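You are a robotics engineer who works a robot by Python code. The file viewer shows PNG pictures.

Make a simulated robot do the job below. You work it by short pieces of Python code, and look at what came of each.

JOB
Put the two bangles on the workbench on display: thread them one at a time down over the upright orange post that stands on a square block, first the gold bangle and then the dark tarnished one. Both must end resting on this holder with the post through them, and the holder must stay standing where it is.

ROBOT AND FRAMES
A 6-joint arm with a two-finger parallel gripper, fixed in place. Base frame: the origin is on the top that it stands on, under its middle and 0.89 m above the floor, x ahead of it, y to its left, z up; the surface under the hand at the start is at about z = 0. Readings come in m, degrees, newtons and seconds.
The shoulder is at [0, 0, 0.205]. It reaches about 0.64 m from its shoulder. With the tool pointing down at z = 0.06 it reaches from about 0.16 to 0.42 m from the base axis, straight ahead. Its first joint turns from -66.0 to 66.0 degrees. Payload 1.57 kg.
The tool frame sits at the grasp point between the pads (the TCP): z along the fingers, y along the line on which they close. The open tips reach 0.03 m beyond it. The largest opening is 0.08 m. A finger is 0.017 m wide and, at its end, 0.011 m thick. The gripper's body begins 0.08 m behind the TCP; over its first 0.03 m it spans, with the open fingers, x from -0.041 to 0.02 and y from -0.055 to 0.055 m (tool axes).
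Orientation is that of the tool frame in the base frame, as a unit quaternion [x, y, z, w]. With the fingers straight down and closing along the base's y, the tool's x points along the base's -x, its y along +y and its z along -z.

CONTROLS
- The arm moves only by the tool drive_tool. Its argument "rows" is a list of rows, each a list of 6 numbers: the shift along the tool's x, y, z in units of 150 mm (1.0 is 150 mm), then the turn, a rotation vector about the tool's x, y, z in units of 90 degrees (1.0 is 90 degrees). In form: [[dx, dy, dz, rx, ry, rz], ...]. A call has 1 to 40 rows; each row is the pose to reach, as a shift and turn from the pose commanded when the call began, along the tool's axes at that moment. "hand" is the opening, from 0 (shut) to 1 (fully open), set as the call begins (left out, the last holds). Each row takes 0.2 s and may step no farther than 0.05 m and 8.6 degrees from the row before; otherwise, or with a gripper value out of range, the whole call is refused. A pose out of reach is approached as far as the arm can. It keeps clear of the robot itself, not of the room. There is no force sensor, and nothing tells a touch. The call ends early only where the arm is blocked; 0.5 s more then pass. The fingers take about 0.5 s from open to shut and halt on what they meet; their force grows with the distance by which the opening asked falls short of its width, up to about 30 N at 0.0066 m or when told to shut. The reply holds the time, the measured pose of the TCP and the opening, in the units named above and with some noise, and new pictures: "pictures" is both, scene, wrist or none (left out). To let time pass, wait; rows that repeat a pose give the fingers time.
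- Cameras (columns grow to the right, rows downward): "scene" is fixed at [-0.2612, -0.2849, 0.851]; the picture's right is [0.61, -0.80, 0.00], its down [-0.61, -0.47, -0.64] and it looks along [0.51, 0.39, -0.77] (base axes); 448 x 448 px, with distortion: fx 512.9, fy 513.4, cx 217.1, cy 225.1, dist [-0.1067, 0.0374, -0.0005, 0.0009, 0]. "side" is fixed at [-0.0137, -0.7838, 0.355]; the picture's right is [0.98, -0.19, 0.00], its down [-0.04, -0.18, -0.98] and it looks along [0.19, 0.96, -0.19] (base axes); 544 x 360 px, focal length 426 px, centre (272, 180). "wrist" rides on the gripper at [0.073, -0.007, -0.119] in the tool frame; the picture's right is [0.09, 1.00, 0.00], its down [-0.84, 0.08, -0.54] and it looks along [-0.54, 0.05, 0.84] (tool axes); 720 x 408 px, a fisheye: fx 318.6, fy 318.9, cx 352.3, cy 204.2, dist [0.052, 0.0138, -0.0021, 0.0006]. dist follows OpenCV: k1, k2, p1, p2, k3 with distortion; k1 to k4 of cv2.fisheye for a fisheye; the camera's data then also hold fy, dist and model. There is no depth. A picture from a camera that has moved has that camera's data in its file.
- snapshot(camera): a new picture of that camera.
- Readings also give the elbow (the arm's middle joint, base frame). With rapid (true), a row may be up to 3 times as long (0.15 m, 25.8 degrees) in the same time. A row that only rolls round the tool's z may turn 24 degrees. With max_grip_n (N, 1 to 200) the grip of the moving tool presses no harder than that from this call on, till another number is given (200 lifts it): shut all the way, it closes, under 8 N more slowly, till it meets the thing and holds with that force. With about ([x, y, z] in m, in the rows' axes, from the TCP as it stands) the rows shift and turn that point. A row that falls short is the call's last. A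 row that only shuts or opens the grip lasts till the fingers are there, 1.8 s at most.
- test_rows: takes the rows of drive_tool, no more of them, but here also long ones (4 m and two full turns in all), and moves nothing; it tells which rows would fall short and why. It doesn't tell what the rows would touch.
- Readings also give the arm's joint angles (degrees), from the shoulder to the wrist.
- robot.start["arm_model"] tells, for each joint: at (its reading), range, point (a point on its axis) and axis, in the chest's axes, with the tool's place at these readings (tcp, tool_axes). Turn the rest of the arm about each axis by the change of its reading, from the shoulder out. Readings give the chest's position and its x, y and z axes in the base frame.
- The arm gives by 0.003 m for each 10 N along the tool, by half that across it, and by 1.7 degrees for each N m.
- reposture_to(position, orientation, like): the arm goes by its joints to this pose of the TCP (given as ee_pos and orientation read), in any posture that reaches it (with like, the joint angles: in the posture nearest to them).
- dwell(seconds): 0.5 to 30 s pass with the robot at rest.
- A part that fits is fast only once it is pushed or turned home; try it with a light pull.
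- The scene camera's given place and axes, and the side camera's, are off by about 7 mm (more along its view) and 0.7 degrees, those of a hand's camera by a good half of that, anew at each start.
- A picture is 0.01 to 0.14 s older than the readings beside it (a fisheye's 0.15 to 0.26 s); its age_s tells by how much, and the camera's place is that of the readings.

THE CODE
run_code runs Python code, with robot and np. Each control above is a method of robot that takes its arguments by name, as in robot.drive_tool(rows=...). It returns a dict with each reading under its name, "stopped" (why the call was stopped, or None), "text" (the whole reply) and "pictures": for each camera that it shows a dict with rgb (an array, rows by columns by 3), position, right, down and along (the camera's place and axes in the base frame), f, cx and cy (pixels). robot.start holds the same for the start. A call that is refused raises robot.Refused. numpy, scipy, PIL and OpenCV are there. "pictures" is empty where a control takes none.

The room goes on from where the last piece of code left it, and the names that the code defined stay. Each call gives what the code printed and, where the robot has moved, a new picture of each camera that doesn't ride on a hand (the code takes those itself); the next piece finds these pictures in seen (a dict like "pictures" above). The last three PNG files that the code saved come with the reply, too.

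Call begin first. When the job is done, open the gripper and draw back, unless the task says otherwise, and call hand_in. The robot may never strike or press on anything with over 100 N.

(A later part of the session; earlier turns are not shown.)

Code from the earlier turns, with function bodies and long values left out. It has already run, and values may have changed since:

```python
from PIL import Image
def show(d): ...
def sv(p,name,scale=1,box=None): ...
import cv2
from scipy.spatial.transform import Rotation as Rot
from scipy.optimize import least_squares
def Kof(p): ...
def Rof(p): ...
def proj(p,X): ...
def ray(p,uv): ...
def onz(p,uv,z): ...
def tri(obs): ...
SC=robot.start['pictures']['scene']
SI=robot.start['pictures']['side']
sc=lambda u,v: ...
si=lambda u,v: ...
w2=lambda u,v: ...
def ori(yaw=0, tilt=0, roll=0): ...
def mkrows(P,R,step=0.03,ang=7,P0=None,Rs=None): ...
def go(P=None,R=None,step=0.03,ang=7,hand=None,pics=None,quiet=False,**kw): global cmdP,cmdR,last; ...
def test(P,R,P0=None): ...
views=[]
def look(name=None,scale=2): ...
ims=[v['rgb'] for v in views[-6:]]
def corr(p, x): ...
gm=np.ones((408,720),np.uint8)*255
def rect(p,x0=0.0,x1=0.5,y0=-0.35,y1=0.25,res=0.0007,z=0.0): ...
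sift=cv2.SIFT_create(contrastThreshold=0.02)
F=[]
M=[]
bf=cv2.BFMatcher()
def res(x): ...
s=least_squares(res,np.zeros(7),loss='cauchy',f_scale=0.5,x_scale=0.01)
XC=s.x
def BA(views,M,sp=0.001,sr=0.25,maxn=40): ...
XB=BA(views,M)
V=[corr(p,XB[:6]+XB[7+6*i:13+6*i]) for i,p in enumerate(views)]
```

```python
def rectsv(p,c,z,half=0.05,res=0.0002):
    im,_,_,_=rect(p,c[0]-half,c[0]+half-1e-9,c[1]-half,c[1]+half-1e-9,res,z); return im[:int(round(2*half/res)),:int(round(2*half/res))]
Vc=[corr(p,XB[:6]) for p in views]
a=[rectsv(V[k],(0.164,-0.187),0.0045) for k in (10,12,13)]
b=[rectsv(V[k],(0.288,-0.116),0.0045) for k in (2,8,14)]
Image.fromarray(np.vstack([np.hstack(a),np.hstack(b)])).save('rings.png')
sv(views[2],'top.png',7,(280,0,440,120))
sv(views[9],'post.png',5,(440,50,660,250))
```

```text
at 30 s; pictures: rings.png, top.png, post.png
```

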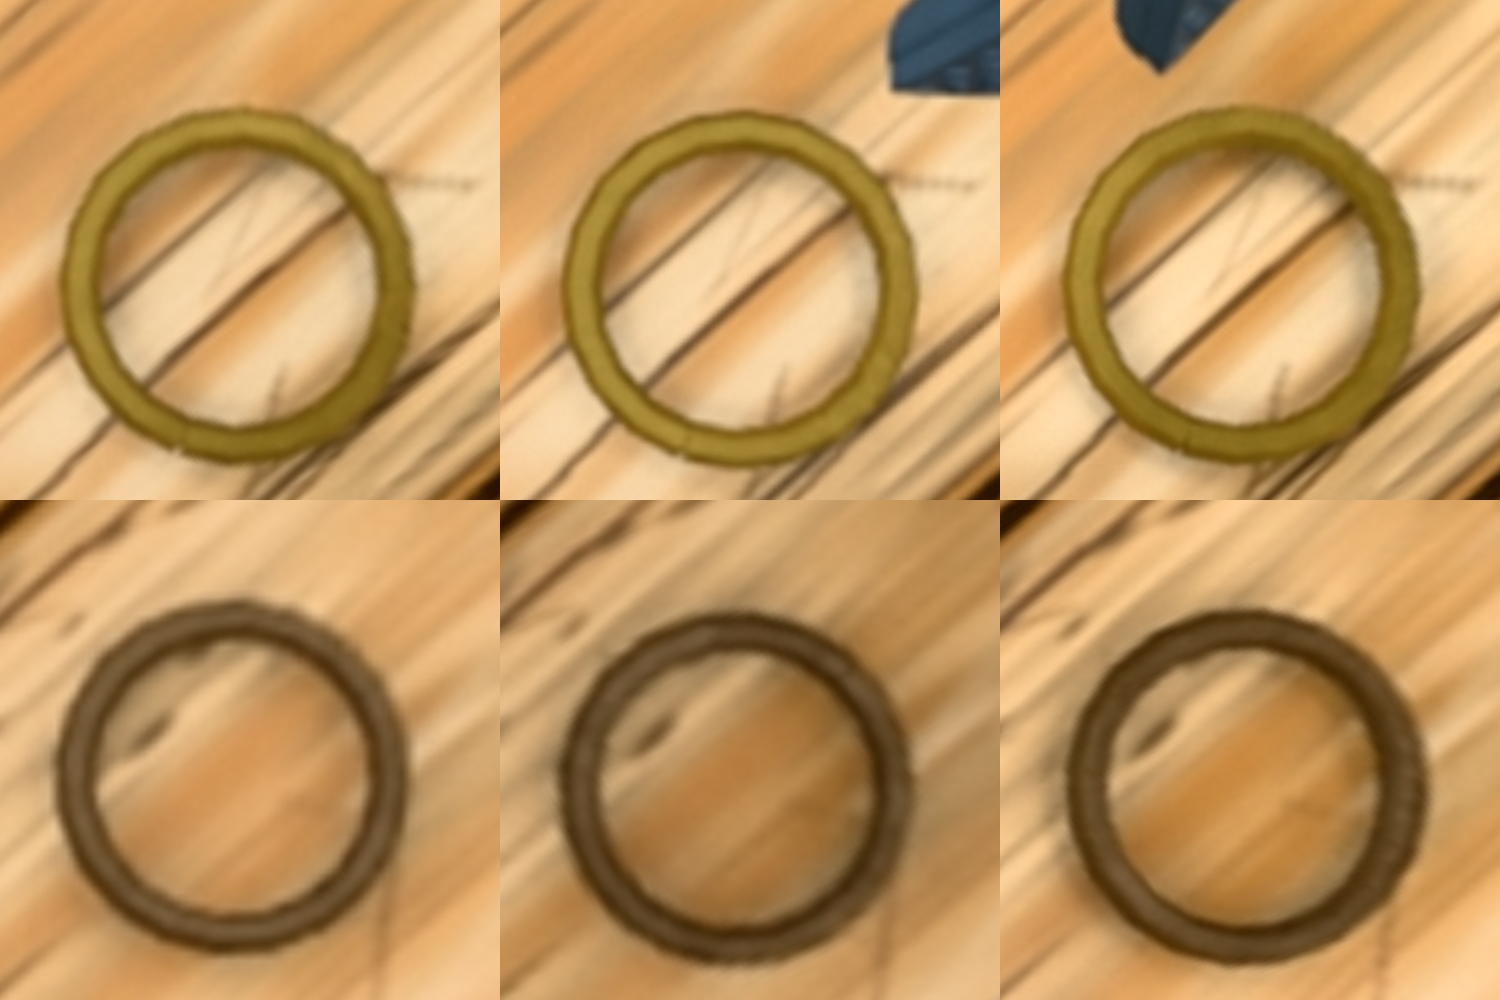

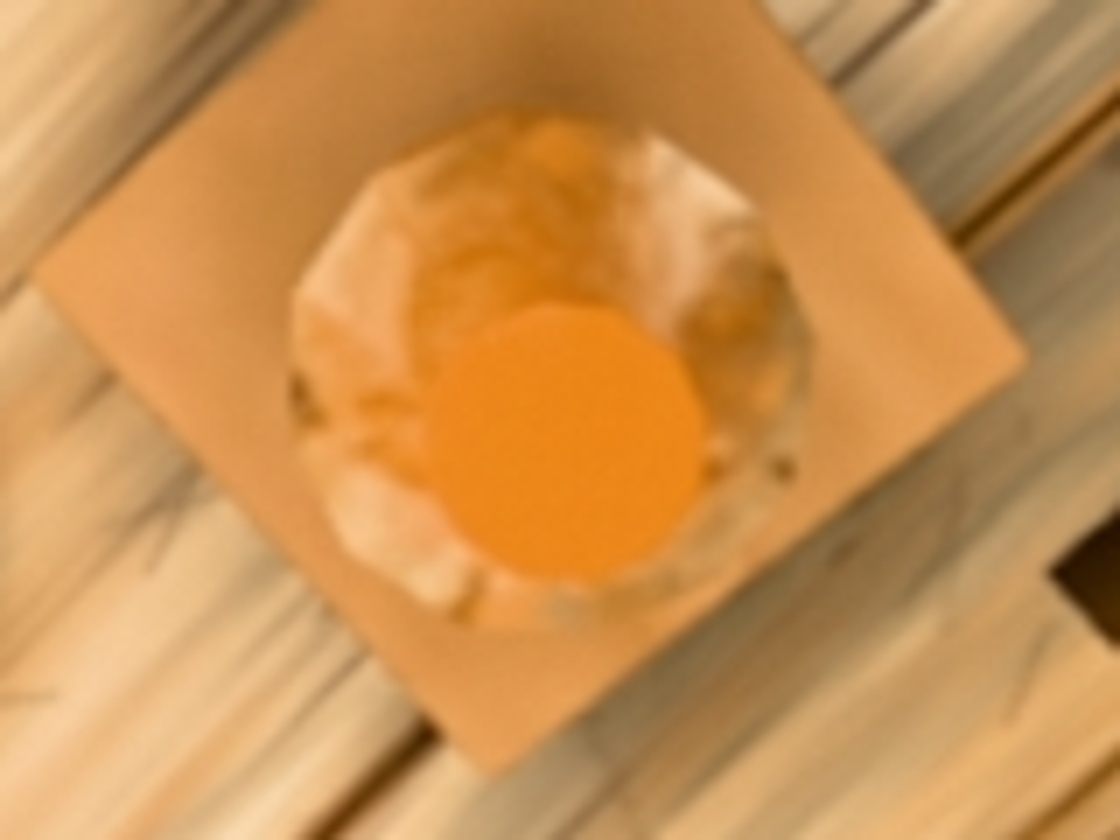

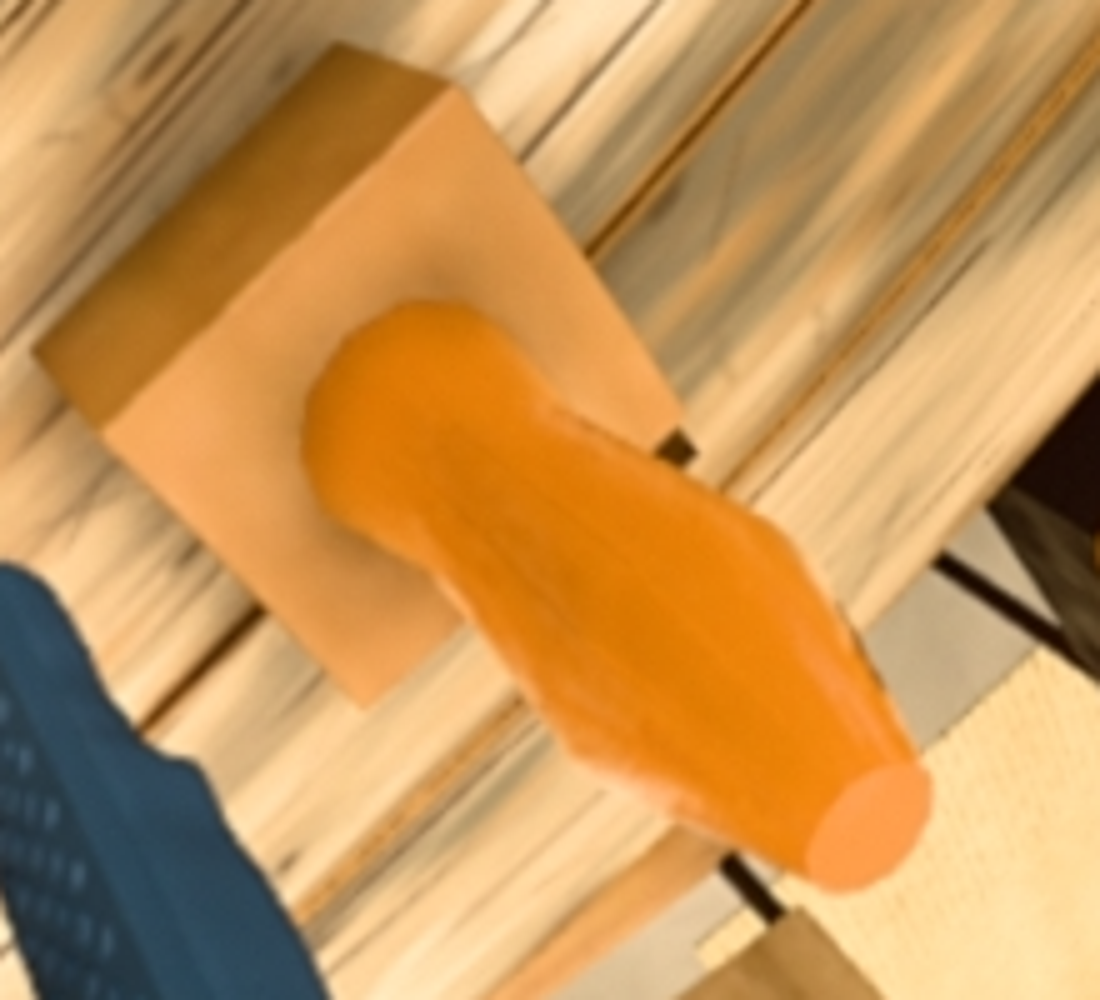

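```python
def BA2(views,M,sp=0.0006,sr=0.12,maxn=40,free=True):
    n=len(views); rng=np.random.default_rng(0); MM=[]
    for i,j,a,b in M:
        k=rng.permutation(len(a))[:maxn]
        MM.append((i,j,ray(views[i],a[k])@Rof(views[i]).T,ray(views[j],b[k])@Rof(views[j]).T))
    I=np.concatenate([[m[0]]*len(m[2]) for m in MM]); J=np.concatenate([[m[1]]*len(m[2]) for m in MM])
    CA=np.vstack([m[2] for m in MM]); CB=np.vstack([m[3] for m in MM])
    Rs=np.array([Rof(p) for p in views]); Ps=np.array([p['position'] for p in views])
    def f(x,raw=False):
        pv=x[9:].reshape(n,6) if free else np.zeros((n,6))
        y=x[:6]+pv
        RR=Rot.from_rotvec(y[:,:3]).as_matrix()@Rs; PP=Ps+np.einsum('nij,ni->nj',Rs,y[:,3:])
        da=np.einsum('ni,nij->nj',CA,RR[I]); db=np.einsum('ni,nij->nj',CB,RR[J])
        nn=np.array([-x[7],-x[8],1.]); d0=x[6]-x[7]*0.24-x[8]*(-0.1)
        ta=(d0-PP[I]@nn)/(da@nn); tb=(d0-PP[J]@nn)/(db@nn)
        A=PP[I]+da*ta[:,None]; B=PP[J]+db*tb[:,None]
        e=((A-B)[:,:2]/np.hypot(ta,tb)[:,None]*318.6).ravel()
        if raw: return e
        e=e/0.35
        out=[np.sign(e)*np.sqrt(np.log1p(e*e)),x[:6]/np.r_[[np.radians(0.5)]*3,[0.004]*3],x[7:9]/0.003]
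        if free: out.append((pv/np.r_[[np.radians(sr)]*3,[sp]*3]).ravel())
        return np.concatenate(out)
    s=least_squares(f,np.zeros(9+(6*n if free else 0)),x_scale=0.001,max_nfev=60)
    print('med px',np.median(np.abs(f(s.x,True))), 'rot',np.degrees(s.x[:3]),'shift',s.x[3:6]*1e3,'table',s.x[6]*1e3,np.degrees(s.x[7:9]))
    return s.x
X0=BA2(views,M,free=False)
XB=BA2(views,M)
for i,p in enumerate(views):
    y=XB[9+6*i:15+6*i]; Rm=Rof(p)
    print(i,p['ee'],'rot(base)',np.degrees(-Rm.T@y[:3]).round(2),'shift',(Rm.T@y[3:]*1e3).round(1))
V=[corr(p,XB[:6]+XB[9+6*i:15+6*i]) for i,p in enumerate(views)]
for p in views[:3]+views[-3:]:
    Rt=Rot.from_quat(p['q']); print(Rt.inv().apply(p['position']-p['ee']),Rt.inv().apply(p['along']),Rt.inv().apply(p['right']))
```

```text
med px 0.5730511911197769 rot [ 0.0266 -0.417   0.0237] shift [-0.0295 -0.6896  2.8512] table -1.9790277282688058 [-0.0217  0.1127]
med px 0.2821861364299506 rot [ 0.1324 -0.3677 -0.2302] shift [-0.2785 -0.762   0.985 ] table 0.7635778014250494 [ 0.0954 -0.0595]
0 [0.1897 0.0232 0.2684] rot(base) [ 0.06 -0.14 -0.07] shift [-0.2  0.5 -0.6]
1 [0.1885 0.0228 0.3129] rot(base) [-0.04 -0.05 -0.05] shift [ 0.   0.6 -0.5]
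2 [0.2809 0.0203 0.2935] rot(base) [-0.03 -0.04 -0.09] shift [-0.5 -1.1  0.4]
3 [0.2396 0.05   0.2797] rot(base) [ 0.01 -0.07 -0.  ] shift [-0.  -0.7  1.5]
4 [0.2222 0.13   0.2789] rot(base) [-0.05 -0.09 -0.02] shift [ 0.1  0.3 -0.3]
5 [0.2204 0.0999 0.2787] rot(base) [-0.17 -0.05 -0.02] shift [-0.5  0.5 -0.3]
6 [0.2503 0.0208 0.2776] rot(base) [-0.07  0.04 -0.01] shift [-0.4 -1.   0.6]
7 [ 0.218  -0.0993  0.2802] rot(base) [0.1  0.15 0.09] shift [-0.4  1.  -0.6]
8 [ 0.2    -0.0999  0.2784] rot(base) [0.01 0.02 0.08] shift [-0.3 -0.2  1.3]
9 [ 0.1791 -0.1698  0.2565] rot(base) [0.08 0.17 0.01] shift [ 1.2  0.1 -0.5]
10 [ 0.1976 -0.1692  0.1786] rot(base) [ 0.03  0.12 -0.01] shift [1.1 0.1 0.4]
11 [ 0.1993 -0.1691  0.1583] rot(base) [0.13 0.06 0.06] shift [-0.8 -0.7  0.1]
12 [ 0.1808 -0.1602  0.1276] rot(base) [0.06 0.17 0.1 ] shift [ 0.5 -0.2 -0.3]
13 [ 0.1705 -0.1689  0.0989] rot(base) [-0.1  -0.02 -0.06] shift [-0.4  0.8 -0.7]
14 [ 0.1876 -0.1887  0.1575] rot(base) [-0.08 -0.01 -0.04] shift [ 0.5  0.  -0.4]
[ 0.0739 -0.0068 -0.1199] [-0.5381  0.0492  0.8414] [0.094  0.9956 0.0019]
[ 0.073  -0.0057 -0.1188] [-0.5383  0.0507  0.8413] [0.0939 0.9956 0.    ]
[ 0.0745 -0.0056 -0.1192] [-0.54    0.0512  0.8401] [ 0.0939  0.9956 -0.0002]
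[ 0.0731 -0.0047 -0.1199] [-0.5391  0.0489  0.8408] [0.0932 0.9956 0.0019]
[ 0.0735 -0.0067 -0.1203] [-0.5397  0.0504  0.8404] [ 0.0924  0.9957 -0.0003]
[ 0.0738 -0.0058 -0.1201] [-0.5397  0.0487  0.8404] [0.0945 0.9955 0.003 ]
at 30 s; pictures: none, as the robot has not moved
```

```python
TC=np.mean([Rot.from_quat(p['q']).inv().apply(p['position']-p['ee']) for p in views],0)
RC=Rot.from_matrix(np.array([Rot.from_quat(p['q']).inv().as_matrix()@Rof(p).T for p in views])).mean()
print(TC,RC.as_matrix().T)
def withpose(p,P,R):
    q=dict(p); q['position']=P+R.apply(TC); q['right'],q['down'],q['along']=(R*RC).as_matrix().T; return q
print('ee'); _=BA2([withpose(p,p['ee'],Rot.from_quat(p['q'])) for p in views],M,free=False)
print('ee+camrot'); _=BA2([withpose(p,p['ee'],Rot.from_matrix(Rof(p).T)*RC.inv()) for p in views],M,free=False)
print('cmd'); _=BA2([withpose(p,p['cmdP'],p['cmdR']) for p in views],M,free=False)
for i,p in enumerate(views):
    Rt=Rot.from_matrix(Rof(p).T)*RC.inv()
    Rv=Rot.from_matrix(Rof(corr(p,XB[9+6*i:15+6*i])).T)*RC.inv()
    print(i,'camTCP-ee',((p['position']-Rt.apply(TC)-p['ee'])*1e3).round(1),'BA-ee',((corr(p,XB[9+6*i:15+6*i])['position']-Rv.apply(TC)-p['ee'])*1e3).round(1),'cmd-ee',((p['cmdP']-p['ee'])*1e3).round(1))
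s1=[robot.snapshot(camera='wrist')['pictures']['wrist'] for _ in range(3)]
for p in s1: print(p['position'],p['along'])
```

```text
[ 0.0735 -0.0062 -0.1191] [[ 0.0924  0.9957  0.0007]
 [-0.837   0.078  -0.5415]
 [-0.5393  0.0495  0.8407]]
ee
med px 0.4874681863888971 rot [-0.0348 -0.4751  0.0107] shift [-0.4917  0.6832  1.316 ] table -0.7692206470545563 [0.0419 0.0738]
ee+camrot
med px 0.5060843363670395 rot [-0.1273 -0.4975  0.0977] shift [-0.5483  1.3676  1.4133] table -1.0167998603617405 [-0.0826 -0.0042]
cmd
med px 0.6372510583175481 rot [-0.0089 -0.6939  0.1641] shift [-2.2709  1.949  -3.8835] table 3.9157860632474724 [0.0701 0.2342]
0 camTCP-ee [-0.5 -0.6  0.7] BA-ee [-0.4 -0.1  0.3] cmd-ee [0. 0. 0.]
1 camTCP-ee [ 0.4  0.7 -0.4] BA-ee [ 0.5  1.1 -0.8] cmd-ee [ 1.5  0.4 -2.9]
2 camTCP-ee [-0.9  0.9  0.2] BA-ee [-1.3 -0.4  0.7] cmd-ee [-0.1  0.1  0.1]
3 camTCP-ee [ 0.2 -0.6 -2.5] BA-ee [ 0.3 -1.3 -0.9] cmd-ee [0.4 0.  0.3]
4 camTCP-ee [ 0.2 -1.2 -0.3] BA-ee [ 0.6 -1.  -0.4] cmd-ee [-2.2  0.   1.1]
5 camTCP-ee [ 0.1 -0.2 -0.3] BA-ee [-0.3 -0.  -0.4] cmd-ee [-0.4  0.1  1.3]
6 camTCP-ee [0.7 0.7 1. ] BA-ee [ 0.2 -0.5  1.6] cmd-ee [-0.3 -0.8  2.4]
7 camTCP-ee [ 1.6 -1.1  1.1] BA-ee [0.8 0.2 0.3] cmd-ee [ 2.  -0.7 -0.2]
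8 camTCP-ee [ 0.2 -0.  -1.8] BA-ee [-0.2 -0.2 -0.5] cmd-ee [ 0.  -0.1  1.6]
9 camTCP-ee [-0.8  0.2 -0.2] BA-ee [ 0.1  0.5 -0.9] cmd-ee [ 0.9 -0.2  3.5]
10 camTCP-ee [-1.7  0.6 -0.7] BA-ee [-0.8  0.7 -0.4] cmd-ee [ 2.4 -0.8  1.4]
11 camTCP-ee [ 0.8  0.3 -0.2] BA-ee [-0.1 -0.1 -0.1] cmd-ee [ 0.7 -0.9  1.7]
12 camTCP-ee [0.5 1.4 0.8] BA-ee [0.7 1.5 0.3] cmd-ee [-0.8  0.2  2.4]
13 camTCP-ee [-0.2 -0.3  1.2] BA-ee [-0.6  0.2  0.7] cmd-ee [-0.5 -1.1  1.1]
14 camTCP-ee [-0.1  0.5  0.9] BA-ee [0.4 0.4 0.7] cmd-ee [ 2.4 -1.3  2.5]
[ 0.111  -0.1209  0.2546] [ 0.5577 -0.4847 -0.6738]
[ 0.111  -0.1209  0.2546] [ 0.5577 -0.4847 -0.6738]
[ 0.111  -0.1209  0.2546] [ 0.5577 -0.4847 -0.6738]
at 30 s; pictures: none, as the robot has not moved
```

```python
VE=[withpose(p,p['ee'],Rot.from_quat(p['q'])) for p in views]
XE=BA2(VE,M,sp=0.0004,sr=0.1)
V=[corr(p,XE[:6]+XE[9+6*i:15+6*i]) for i,p in enumerate(VE)]
def cal(p): return corr(withpose(p,p['ee'],Rot.from_quat(p['q'])),XE[:6])
def circ(c,r,n=90,R=None):
    t=np.linspace(0,2*np.pi,n,endpoint=False); L=np.c_[r*np.cos(t),r*np.sin(t),0*t]
    return np.array(c)+(L if R is None else R.apply(L))
def draw(p,curves,box,scale,col=(0,0,255)):
    im=Image.fromarray(np.asarray(p['rgb']).astype(np.uint8)).crop(box); im=np.array(im.resize((int(im.width*scale),int(im.height*scale)),Image.BICUBIC))
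    for C in curves:
        uv=(proj(p,C)+0.5-np.array(box[:2]))*scale-0.5
        for u,v in uv:
            if 0<=u<im.shape[1] and 0<=v<im.shape[0]: cv2.circle(im,(int(round(u)),int(round(v))),1,col,-1)
    return im
def around(p,X,h):
    u,v=proj(p,X)[0]; return (int(u-h),int(v-h),int(u-h)+2*h,int(v-h)+2*h)
top=np.array([0.237,0.0205,0.216])
ks=[0,1,2,3,5,6,8,9]
ims=[draw(V[k],[circ(top,0.012,24)],around(V[k],top,30),6) for k in ks]
print([around(V[k],top,30) for k in ks])
Image.fromarray(np.vstack([np.hstack(ims[:4]),np.hstack(ims[4:])])).save('top.png')
```

```text
med px 0.28446287432949857 rot [ 0.1457 -0.4018 -0.2142] shift [-0.6566 -0.1169 -0.3433] table 0.9391679416572332 [ 0.117  -0.0157]
[(309, 186, 369, 246), (310, 154, 370, 214), (327, 39, 387, 99), (273, 105, 333, 165), (294, 214, 354, 274), (314, 93, 374, 153), (341, 256, 401, 316), (576, 186, 636, 246)]
at 30 s; pictures: top.png
```

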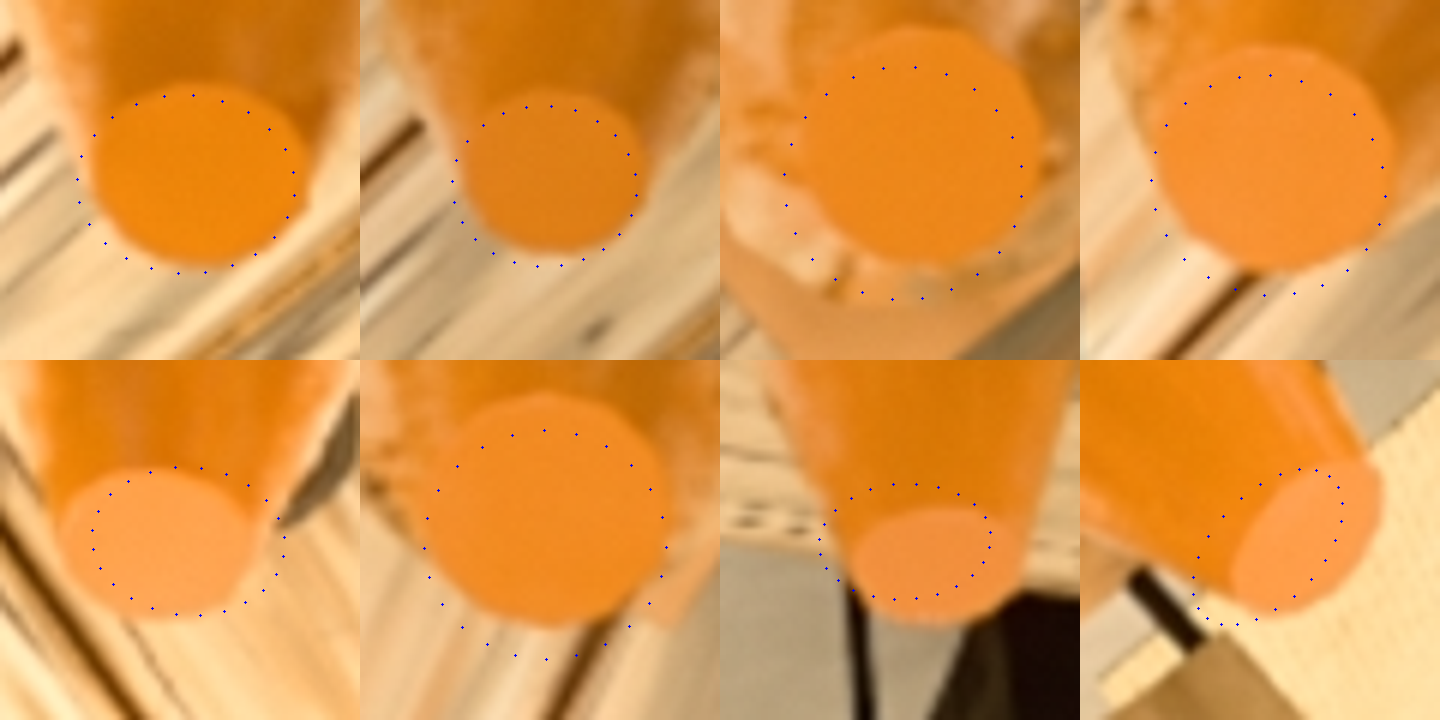

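```python
bx=[around(V[k],top,30) for k in ks]
cs=[(201,173),(556-360,172),(921-720,145),(1273-1080,157),(157,544-360),(551-360,509-360),(938-720,566-360),(1307-1080,538-360)]
obs=[(V[k],np.array(b[:2])+(np.array(c)+0.5)/6-0.5) for k,b,c in zip(ks,bx,cs)]
top,e=tri(obs); print(top,e)
prof=[(top[2],0.012),(0.168,0.026),(0.09,0.022),(0.057,0.027)]
cur=lambda prof:[circ([top[0],top[1],z],r_,36) for z,r_ in prof]
mid=np.array([top[0],top[1],0.15])
ims=[draw(V[k],cur(prof),around(V[k],mid,100),4) for k in (0,5,8,9)]
Image.fromarray(np.vstack([np.hstack(ims[:2]),np.hstack(ims[2:])])).save('prof.png')
Image.fromarray(draw(V[2],cur(prof),(300,0,420,110),8)).save('top.png')
```

```text
[0.2324 0.0219 0.2202] [[-0.1, 0.4], [0.2, 0.2], [0.4, 0.2], [0.7, 0.4], [-0.3, 0.1], [-0.9, 0.7], [0.5, -0.7], [0.1, -0.3]]
at 30 s; pictures: prof.png, top.png
```

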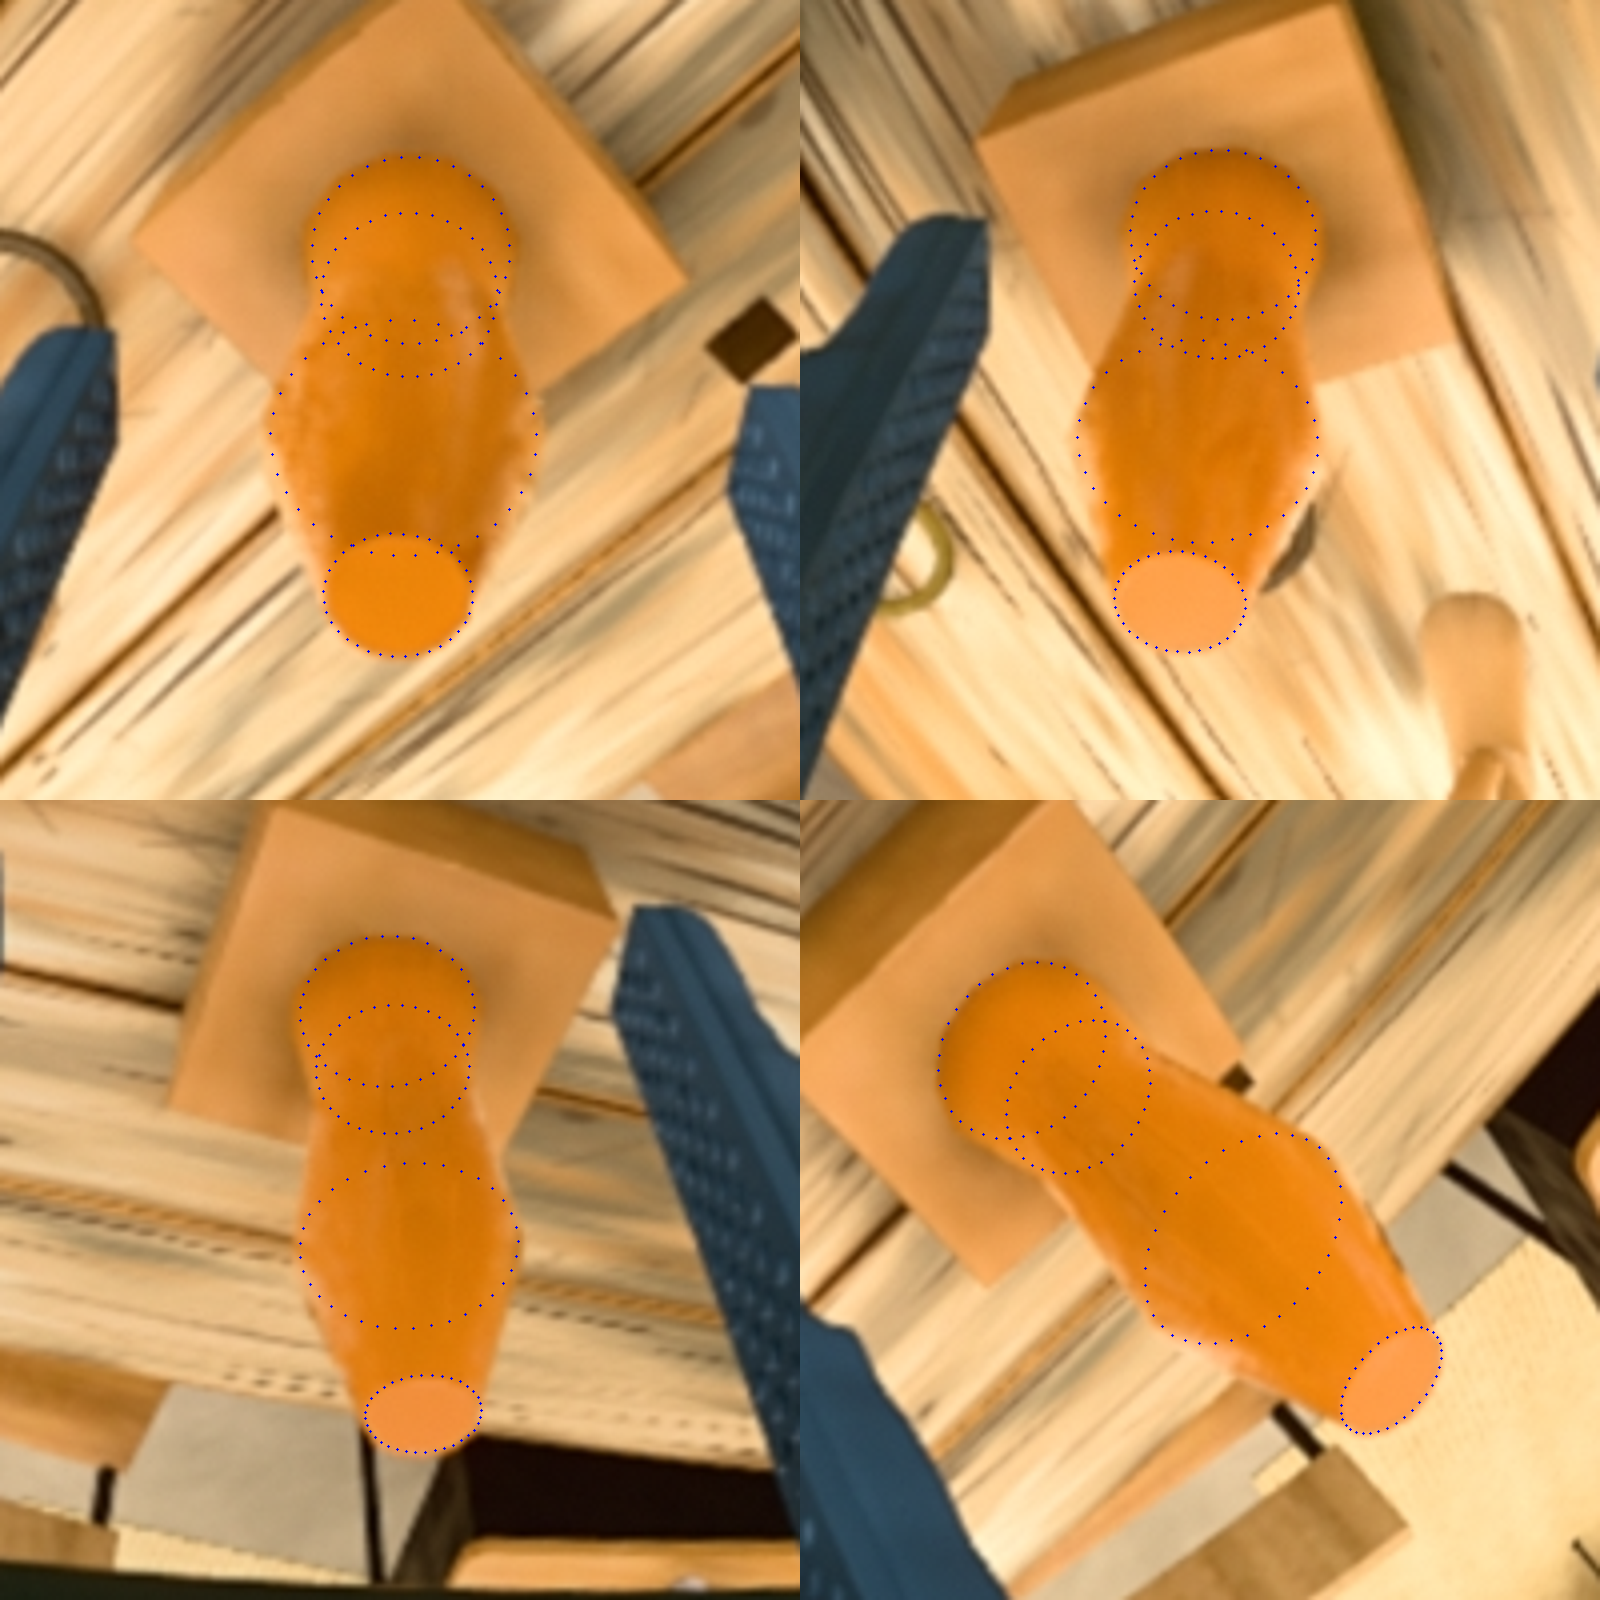

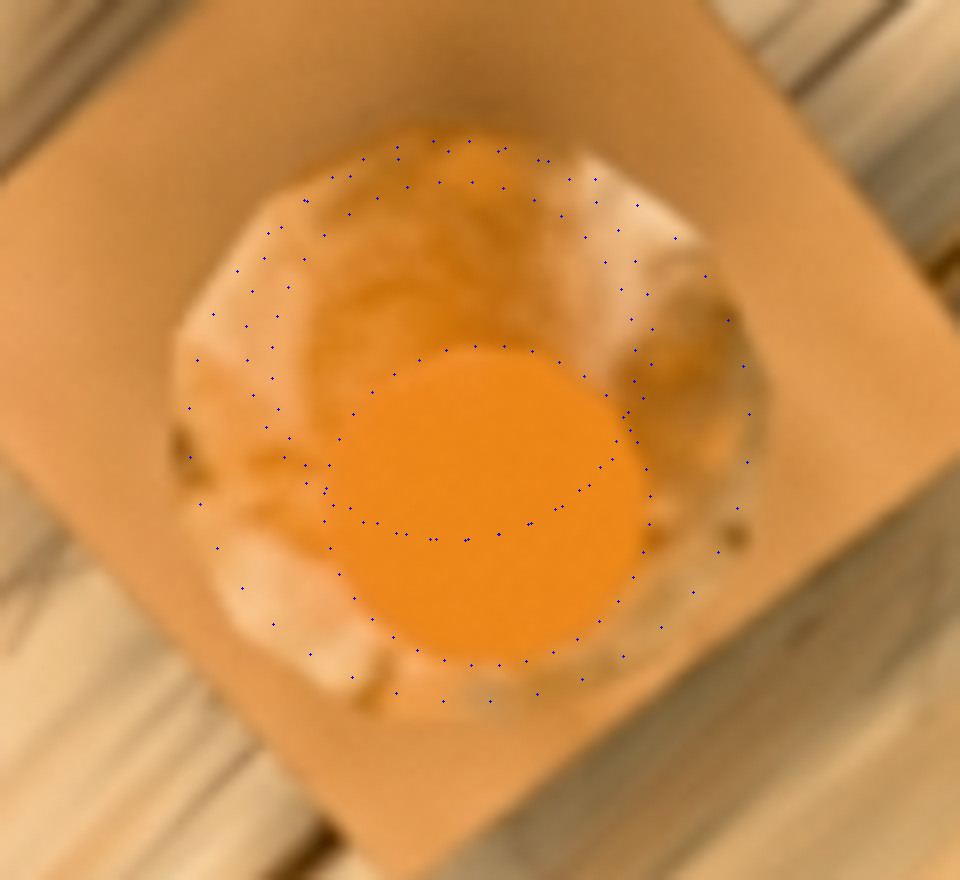

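```python
def unwrapside(p,c,z0=0.04,z1=0.23,half=0.04,res=0.0002):
    # vertical plane through axis, facing the camera
    d=np.array(p['position'])[:2]-c[:2]; d/=np.linalg.norm(d); t=np.array([-d[1],d[0]])
    S,Z=np.meshgrid(np.arange(-half,half,res),np.arange(z1,z0,-res))
    P=np.c_[c[0]+S.ravel()*t[0],c[1]+S.ravel()*t[1],Z.ravel()]; uv=proj(p,P).astype(np.float32)
    return cv2.remap(np.asarray(p['rgb']).astype(np.uint8),uv[:,0].reshape(S.shape),uv[:,1].reshape(S.shape),cv2.INTER_CUBIC)
ims=[unwrapside(V[k],top) for k in (8,9,12)]+[unwrapside(seen['side'],top) ,unwrapside(SI,top)]
for k in (8,9,12): print(V[k]['position'],np.linalg.norm(V[k]['position'][:2]-top[:2]))
Image.fromarray(np.hstack(ims[:3]+ims[4:])).save('prof.png')
```

```text
[ 0.1684 -0.1677  0.3975] 0.2001632052439688
[ 0.105  -0.1641  0.3748] 0.22552216041986128
[ 0.1282 -0.1659  0.2573] 0.2147635668775739
at 30 s; pictures: prof.png
```

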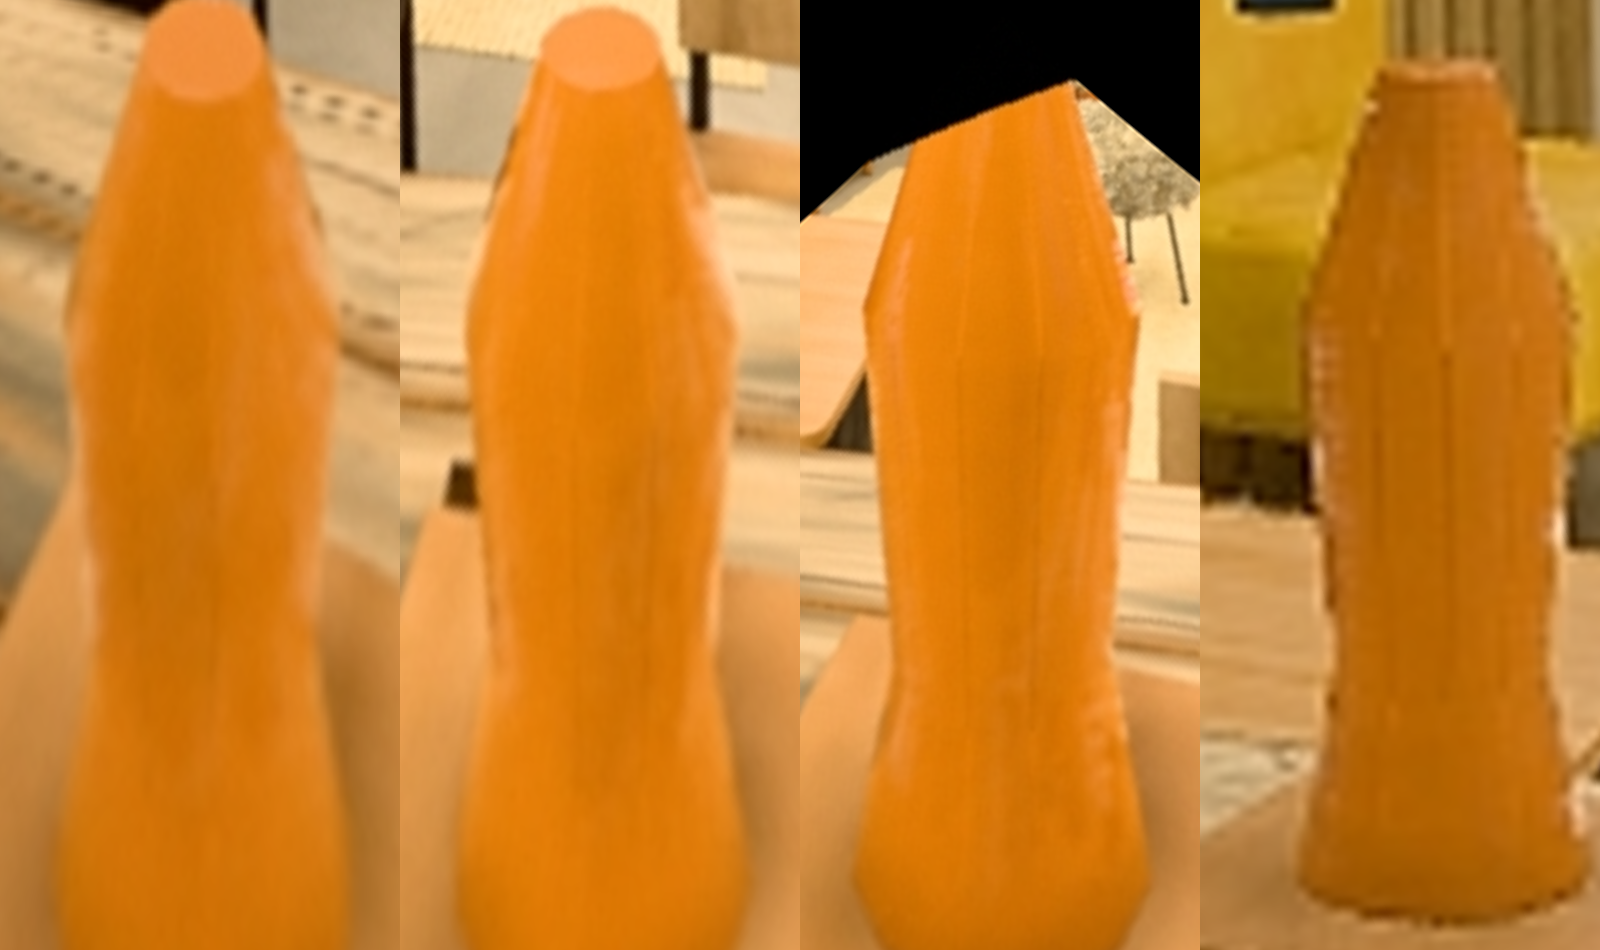

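```python
p=cal(views[-1]); Rt=Rot.from_quat(p['q'])
def fing(p,w=None):
    Rt=Rot.from_quat(p['q']); w=p['w'] if w is None else w; C=[]
    for s in (-1,1):
        L=[(x,s*w/2,0.03) for x in np.linspace(-0.0085,0.0085,6)]+[(x,s*w/2,z) for x in (-0.0085,0.0085) for z in np.arange(-0.04,0.03,0.005)]
        C.append(p['ee']+Rt.apply(L))
    return C
p=cal(views[5])
Image.fromarray(draw(p,fing(p),(210,120,490,260),5,(255,0,0))).save('f.png')
def Rphi(phi,al): return ori(phi-180,-al)
def tcp_for(c,R,off=(0,0,0.026)): return np.array(c)-R.apply(off)
for al in (30,40):
  for phi in (60,75,90,110):
    R=Rphi(phi,al); out=[]
    for nm,c in dict(gold=(0.162,-0.18,0.004),goldup=(0.162,-0.18,0.25),dark=(0.285,-0.112,0.004),darkup=(0.285,-0.112,0.25),up=(0.232,0.022,0.25),dn=(0.232,0.022,0.064)).items():
        t=test(tcp_for(c,R),R); out.append(nm+':'+('ok' if 'every row' in t else t[:160]))
    print(al,phi,out)
```

```text
30 60 ['gold:ok', 'goldup:would fall short: row 11 (row 11: joint 1, 5 at its end (1 is at the shoulder); short by 0.007 m and 4.0 degrees; no clear posture reaches the last pose from he', 'dark:ok', 'darkup:ok', 'up:ok', 'dn:ok']
30 75 ['gold:ok', 'goldup:would fall short: row 8, 9 (row 8: joint 5 at its end (1 is at the shoulder); short by 0.008 m and 4.0 degrees; no clear posture reaches the last pose from here', 'dark:ok', 'darkup:would fall short: row 8, 9 (row 8: joint 5 at its end (1 is at the shoulder); short by 0.007 m and 3.0 degrees; no clear posture reaches the last pose from here', 'up:ok', 'dn:ok']
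30 90 ['gold:ok', 'goldup:would fall short: row 7, 8 (row 7: joint 5 at its end (1 is at the shoulder); short by 0.012 m and 6.0 degrees; no clear posture reaches the last pose from here', 'dark:ok', 'darkup:would fall short: row 7, 8 (row 7: joint 5 at its end (1 is at the shoulder); short by 0.022 m and 8.0 degrees; no clear posture reaches the last pose from here', 'up:ok', 'dn:ok']
30 110 ['gold:ok', 'goldup:would fall short: row 6, 7 (row 6: joint 5 at its end (1 is at the shoulder); short by 0.015 m and 6.0 degrees; no clear posture reaches the last pose from here', 'dark:ok', 'darkup:would fall short: row 5, 6, 7 (row 5: joint 5 at its end (1 is at the shoulder); short by 0.007 m and 2.0 degrees; no clear posture reaches the last pose from h', 'up:ok', 'dn:ok']
40 60 ['gold:would fall short: row 10, 11 (row 10: joint 1 at its end (1 is at the shoulder); short by 0.008 m and 5.0 degrees; no clear posture reaches the last pose from h', 'goldup:would fall short: row 10, 11 (row 10: joint 1, 5 at its end (1 is at the shoulder); short by 0.011 m and 7.0 degrees; no clear posture reaches the last pose fro', 'dark:ok', 'darkup:ok', 'up:ok', 'dn:ok']
40 75 ['gold:ok', 'goldup:would fall short: row 8, 9, 10 (row 8: joint 5 at its end (1 is at the shoulder); short by 0.009 m and 6.0 degrees; no clear posture reaches the last pose from ', 'dark:ok', 'darkup:would fall short: row 8, 9, 10 (row 8: joint 5 at its end (1 is at the shoulder); short by 0.006 m and 3.0 degrees; no clear posture reaches the last pose from ', 'up:ok', 'dn:ok']
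40 90 ['gold:ok', 'goldup:would fall short: row 7, 8, 9 (row 7: joint 5 at its end (1 is at the shoulder); short by 0.012 m and 7.0 degrees; no clear posture reaches the last pose from h', 'dark:ok', 'darkup:would fall short: row 7, 8, 9 (row 7: joint 5 at its end (1 is at the shoulder); short by 0.02 m and 8.0 degrees; no clear posture reaches the last pose from he', 'up:ok', 'dn:ok']
40 110 ['gold:ok', 'goldup:would fall short: row 6, 7, 8 (row 6: joint 5 at its end (1 is at the shoulder); short by 0.013 m and 7.0 degrees; no clear posture reaches the last pose from h', 'dark:ok', 'darkup:would fall short: row 5, 6, 7, 8 (row 5: joint 5 at its end (1 is at the shoulder); short by 0.005 m and 2.0 degrees; no clear posture reaches the last pose fro', 'up:would fall short: row 8 (row 8: joint 5 at its end (1 is at the shoulder); short by 0.027 m and 7.0 degrees; another posture of the arm reaches the last pose)', 'dn:ok']
at 30 s; pictures: scene, side, f.png
```

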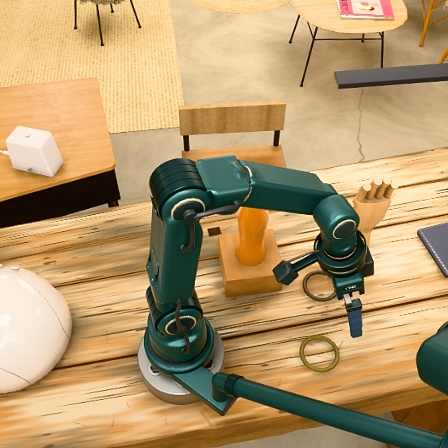

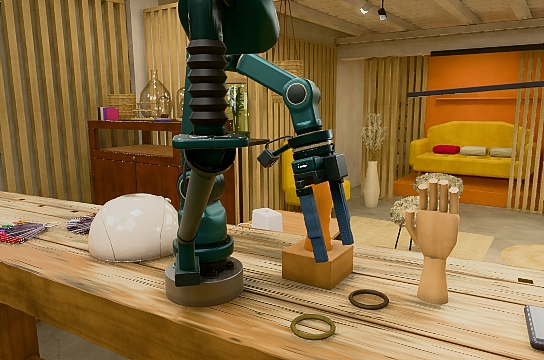

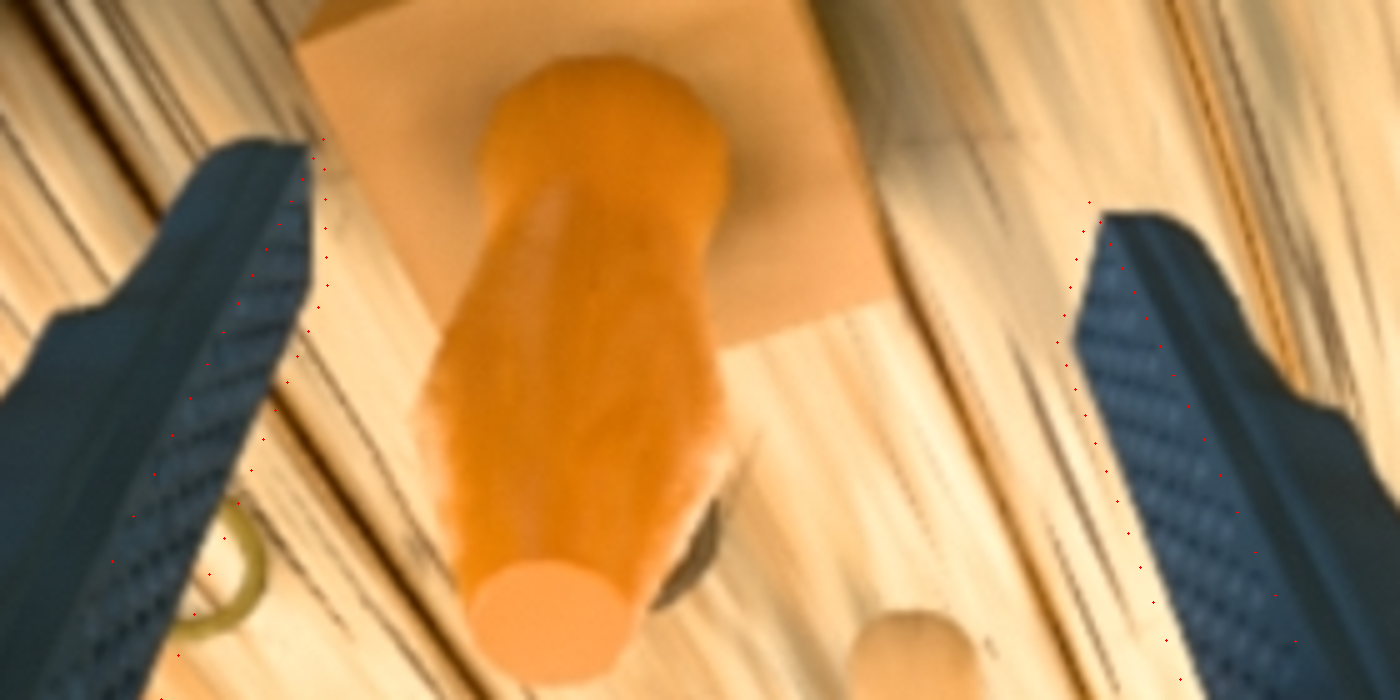

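```python
print('box',tri([(SC,(421,352)),(SI,(278,20))]))
for u in [(225,385),(330,415),(430,445)]:
    best=min((sum(np.abs(np.array(tri([(SC,u),(SI,q)])[1]).ravel())),q) for q in [(185+t*20,255-t*80) for t in np.linspace(-0.3,1.1,50)])
    print(u,tri([(SC,u),(SI,best[1])]))
def ringfit(p,c0,R0_=None,Rc=0.0317,rw=0.004,dark=False,mask=None):
    pass
a=[rectsv(V[k],(0.161,-0.180),0.0045) for k in (10,12,13)]
b=[rectsv(V[k],(0.285,-0.110),0.0045) for k in (2,8,14)]
def mark(im):
    im=im.copy()
    for rr in (0.0278,0.0357): 
        for t in np.linspace(0,2*np.pi,48,endpoint=False): cv2.circle(im,(int(round(250+rr/0.0002*np.cos(t))),int(round(250+rr/0.0002*np.sin(t)))),1,(0,0,255),-1)
    return im
Image.fromarray(np.vstack([np.hstack([mark(i) for i in a]),np.hstack([mark(i) for i in b])])).save('rings.png')
```

```text
box (array([ 0.0553, -0.3202,  0.4181]), [[25.5, -24.1], [-26.9, 18.4]])
(225, 385) (array([-0.02  , -0.1152,  0.1255]), [[-0.2, 0.3], [0.3, -0.1]])
(330, 415) (array([-0.0058, -0.265 ,  0.2234]), [[-0.1, 0.3], [0.3, -0.1]])
(430, 445) (array([ 0.003 , -0.3717,  0.2887]), [[-0.1, 0.2], [0.3, -0.1]])
at 30 s; pictures: rings.png
```

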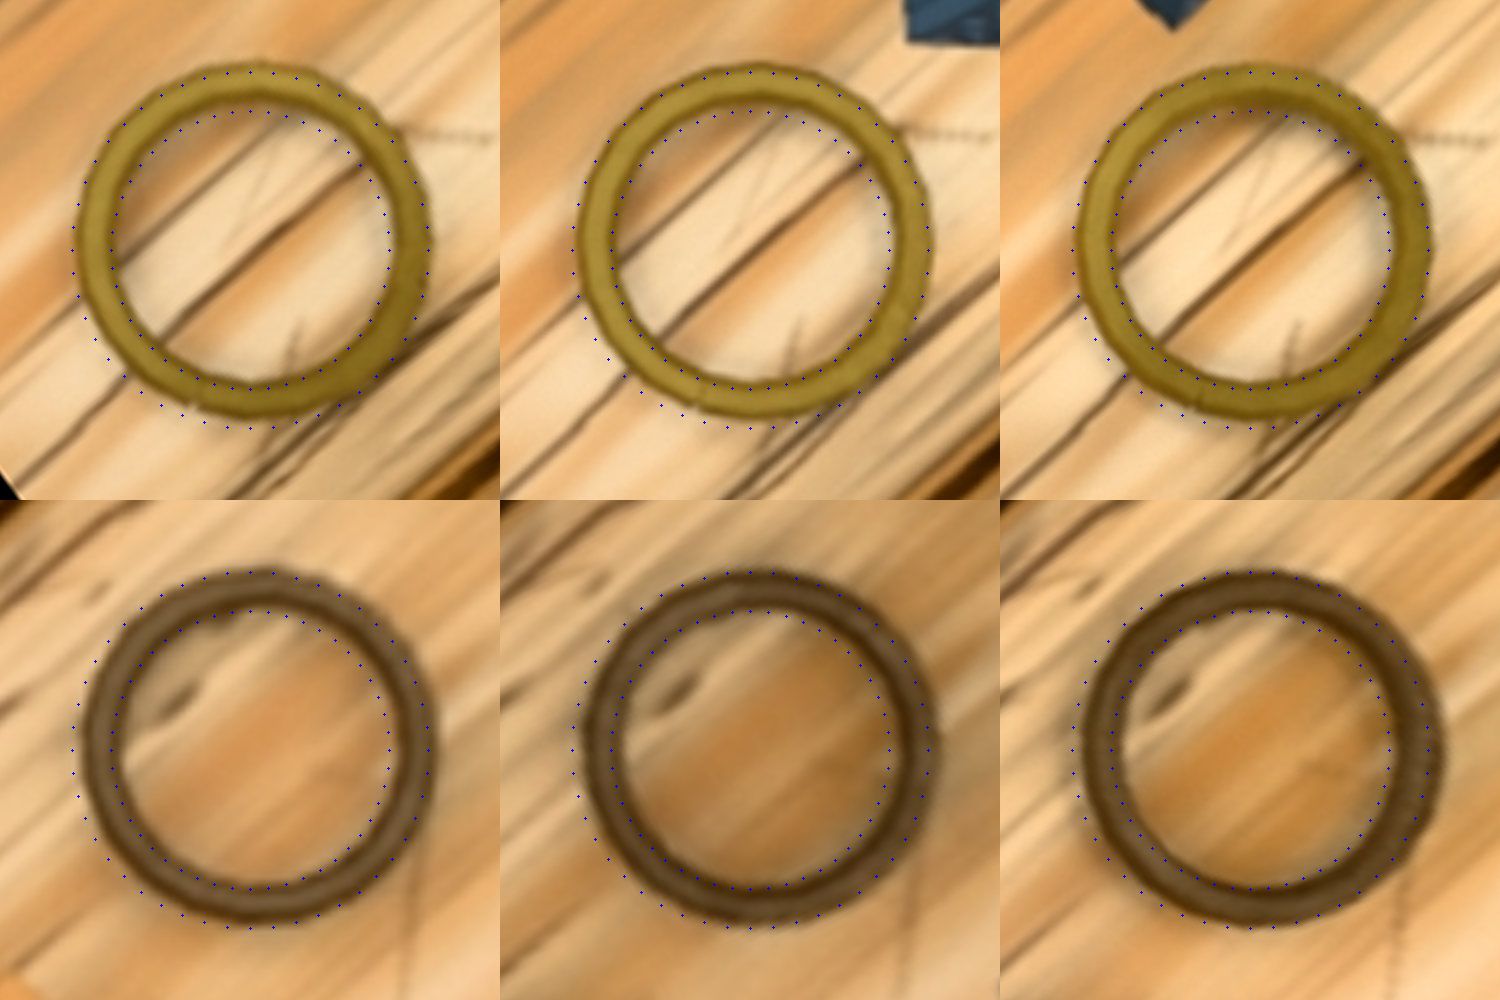

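```python
AL=38
gold=np.array([0.162,-0.182,0.0045]); dark=np.array([0.287,-0.1106,0.0045])
# point of the pad that is to meet the ring: 3.2 mm above the low corner, mid of the chord
a_=np.radians(AL)
def padoff(h,al=AL,s=None):
    a=np.radians(al); lo=-h*np.tan(a); hi=h/np.tan(a)   # along phi from low corner
    m=(lo+hi)/2 if s is None else s
    R=Rphi(0,al); return np.array([-0.0085,0,0.03])+R.inv().apply([m,0,h])
for h in (0.003,0.0035): print(padoff(h))
print(Rphi(0,AL).apply([[-0.0085,0,0.03],[0.0085,0,0.03],[0.0735,0,-0.119]]))
OFF=padoff(0.0033)
RG=Rphi(100,AL)
P=tcp_for(gold+[0,0,0.10],RG,OFF); print(P,test(P,RG))
go(P,RG,ang=6)
go(tcp_for(gold+[0,0,0.06],RG,OFF),RG)
p=look('w.png'); print(p['ee'],p['q'])
```

```text
[-0.0061  0.      0.0281]
[-0.0057  0.      0.0278]
[[ 0.0118  0.     -0.0289]
 [ 0.0252  0.     -0.0184]
 [-0.0153 -0.      0.139 ]]
[ 0.1642 -0.1944  0.1301] every row is in reach
t 33.2 pos [0.1633, -0.1942, 0.1282] err mm [-0.9  0.2 -1.9] deg [-0.1 -0.2 -0.1] w 0.0796 q [54.2, 47.4, 0.0, 59.5, 16.5, 107.3, 26.0] 
t 34.3 pos [0.1632, -0.1926, 0.0878] err mm [-1.   1.8 -2.3] deg [-0.1 -0.2 -0.2] w 0.0796 q [54.2, 50.9, 0.0, 65.0, 16.0, 98.7, 23.4] 
[ 0.1631 -0.1924  0.0876] [ 0.609  0.724  0.21  -0.247]
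at 35 s; pictures: scene, side, w.png
```

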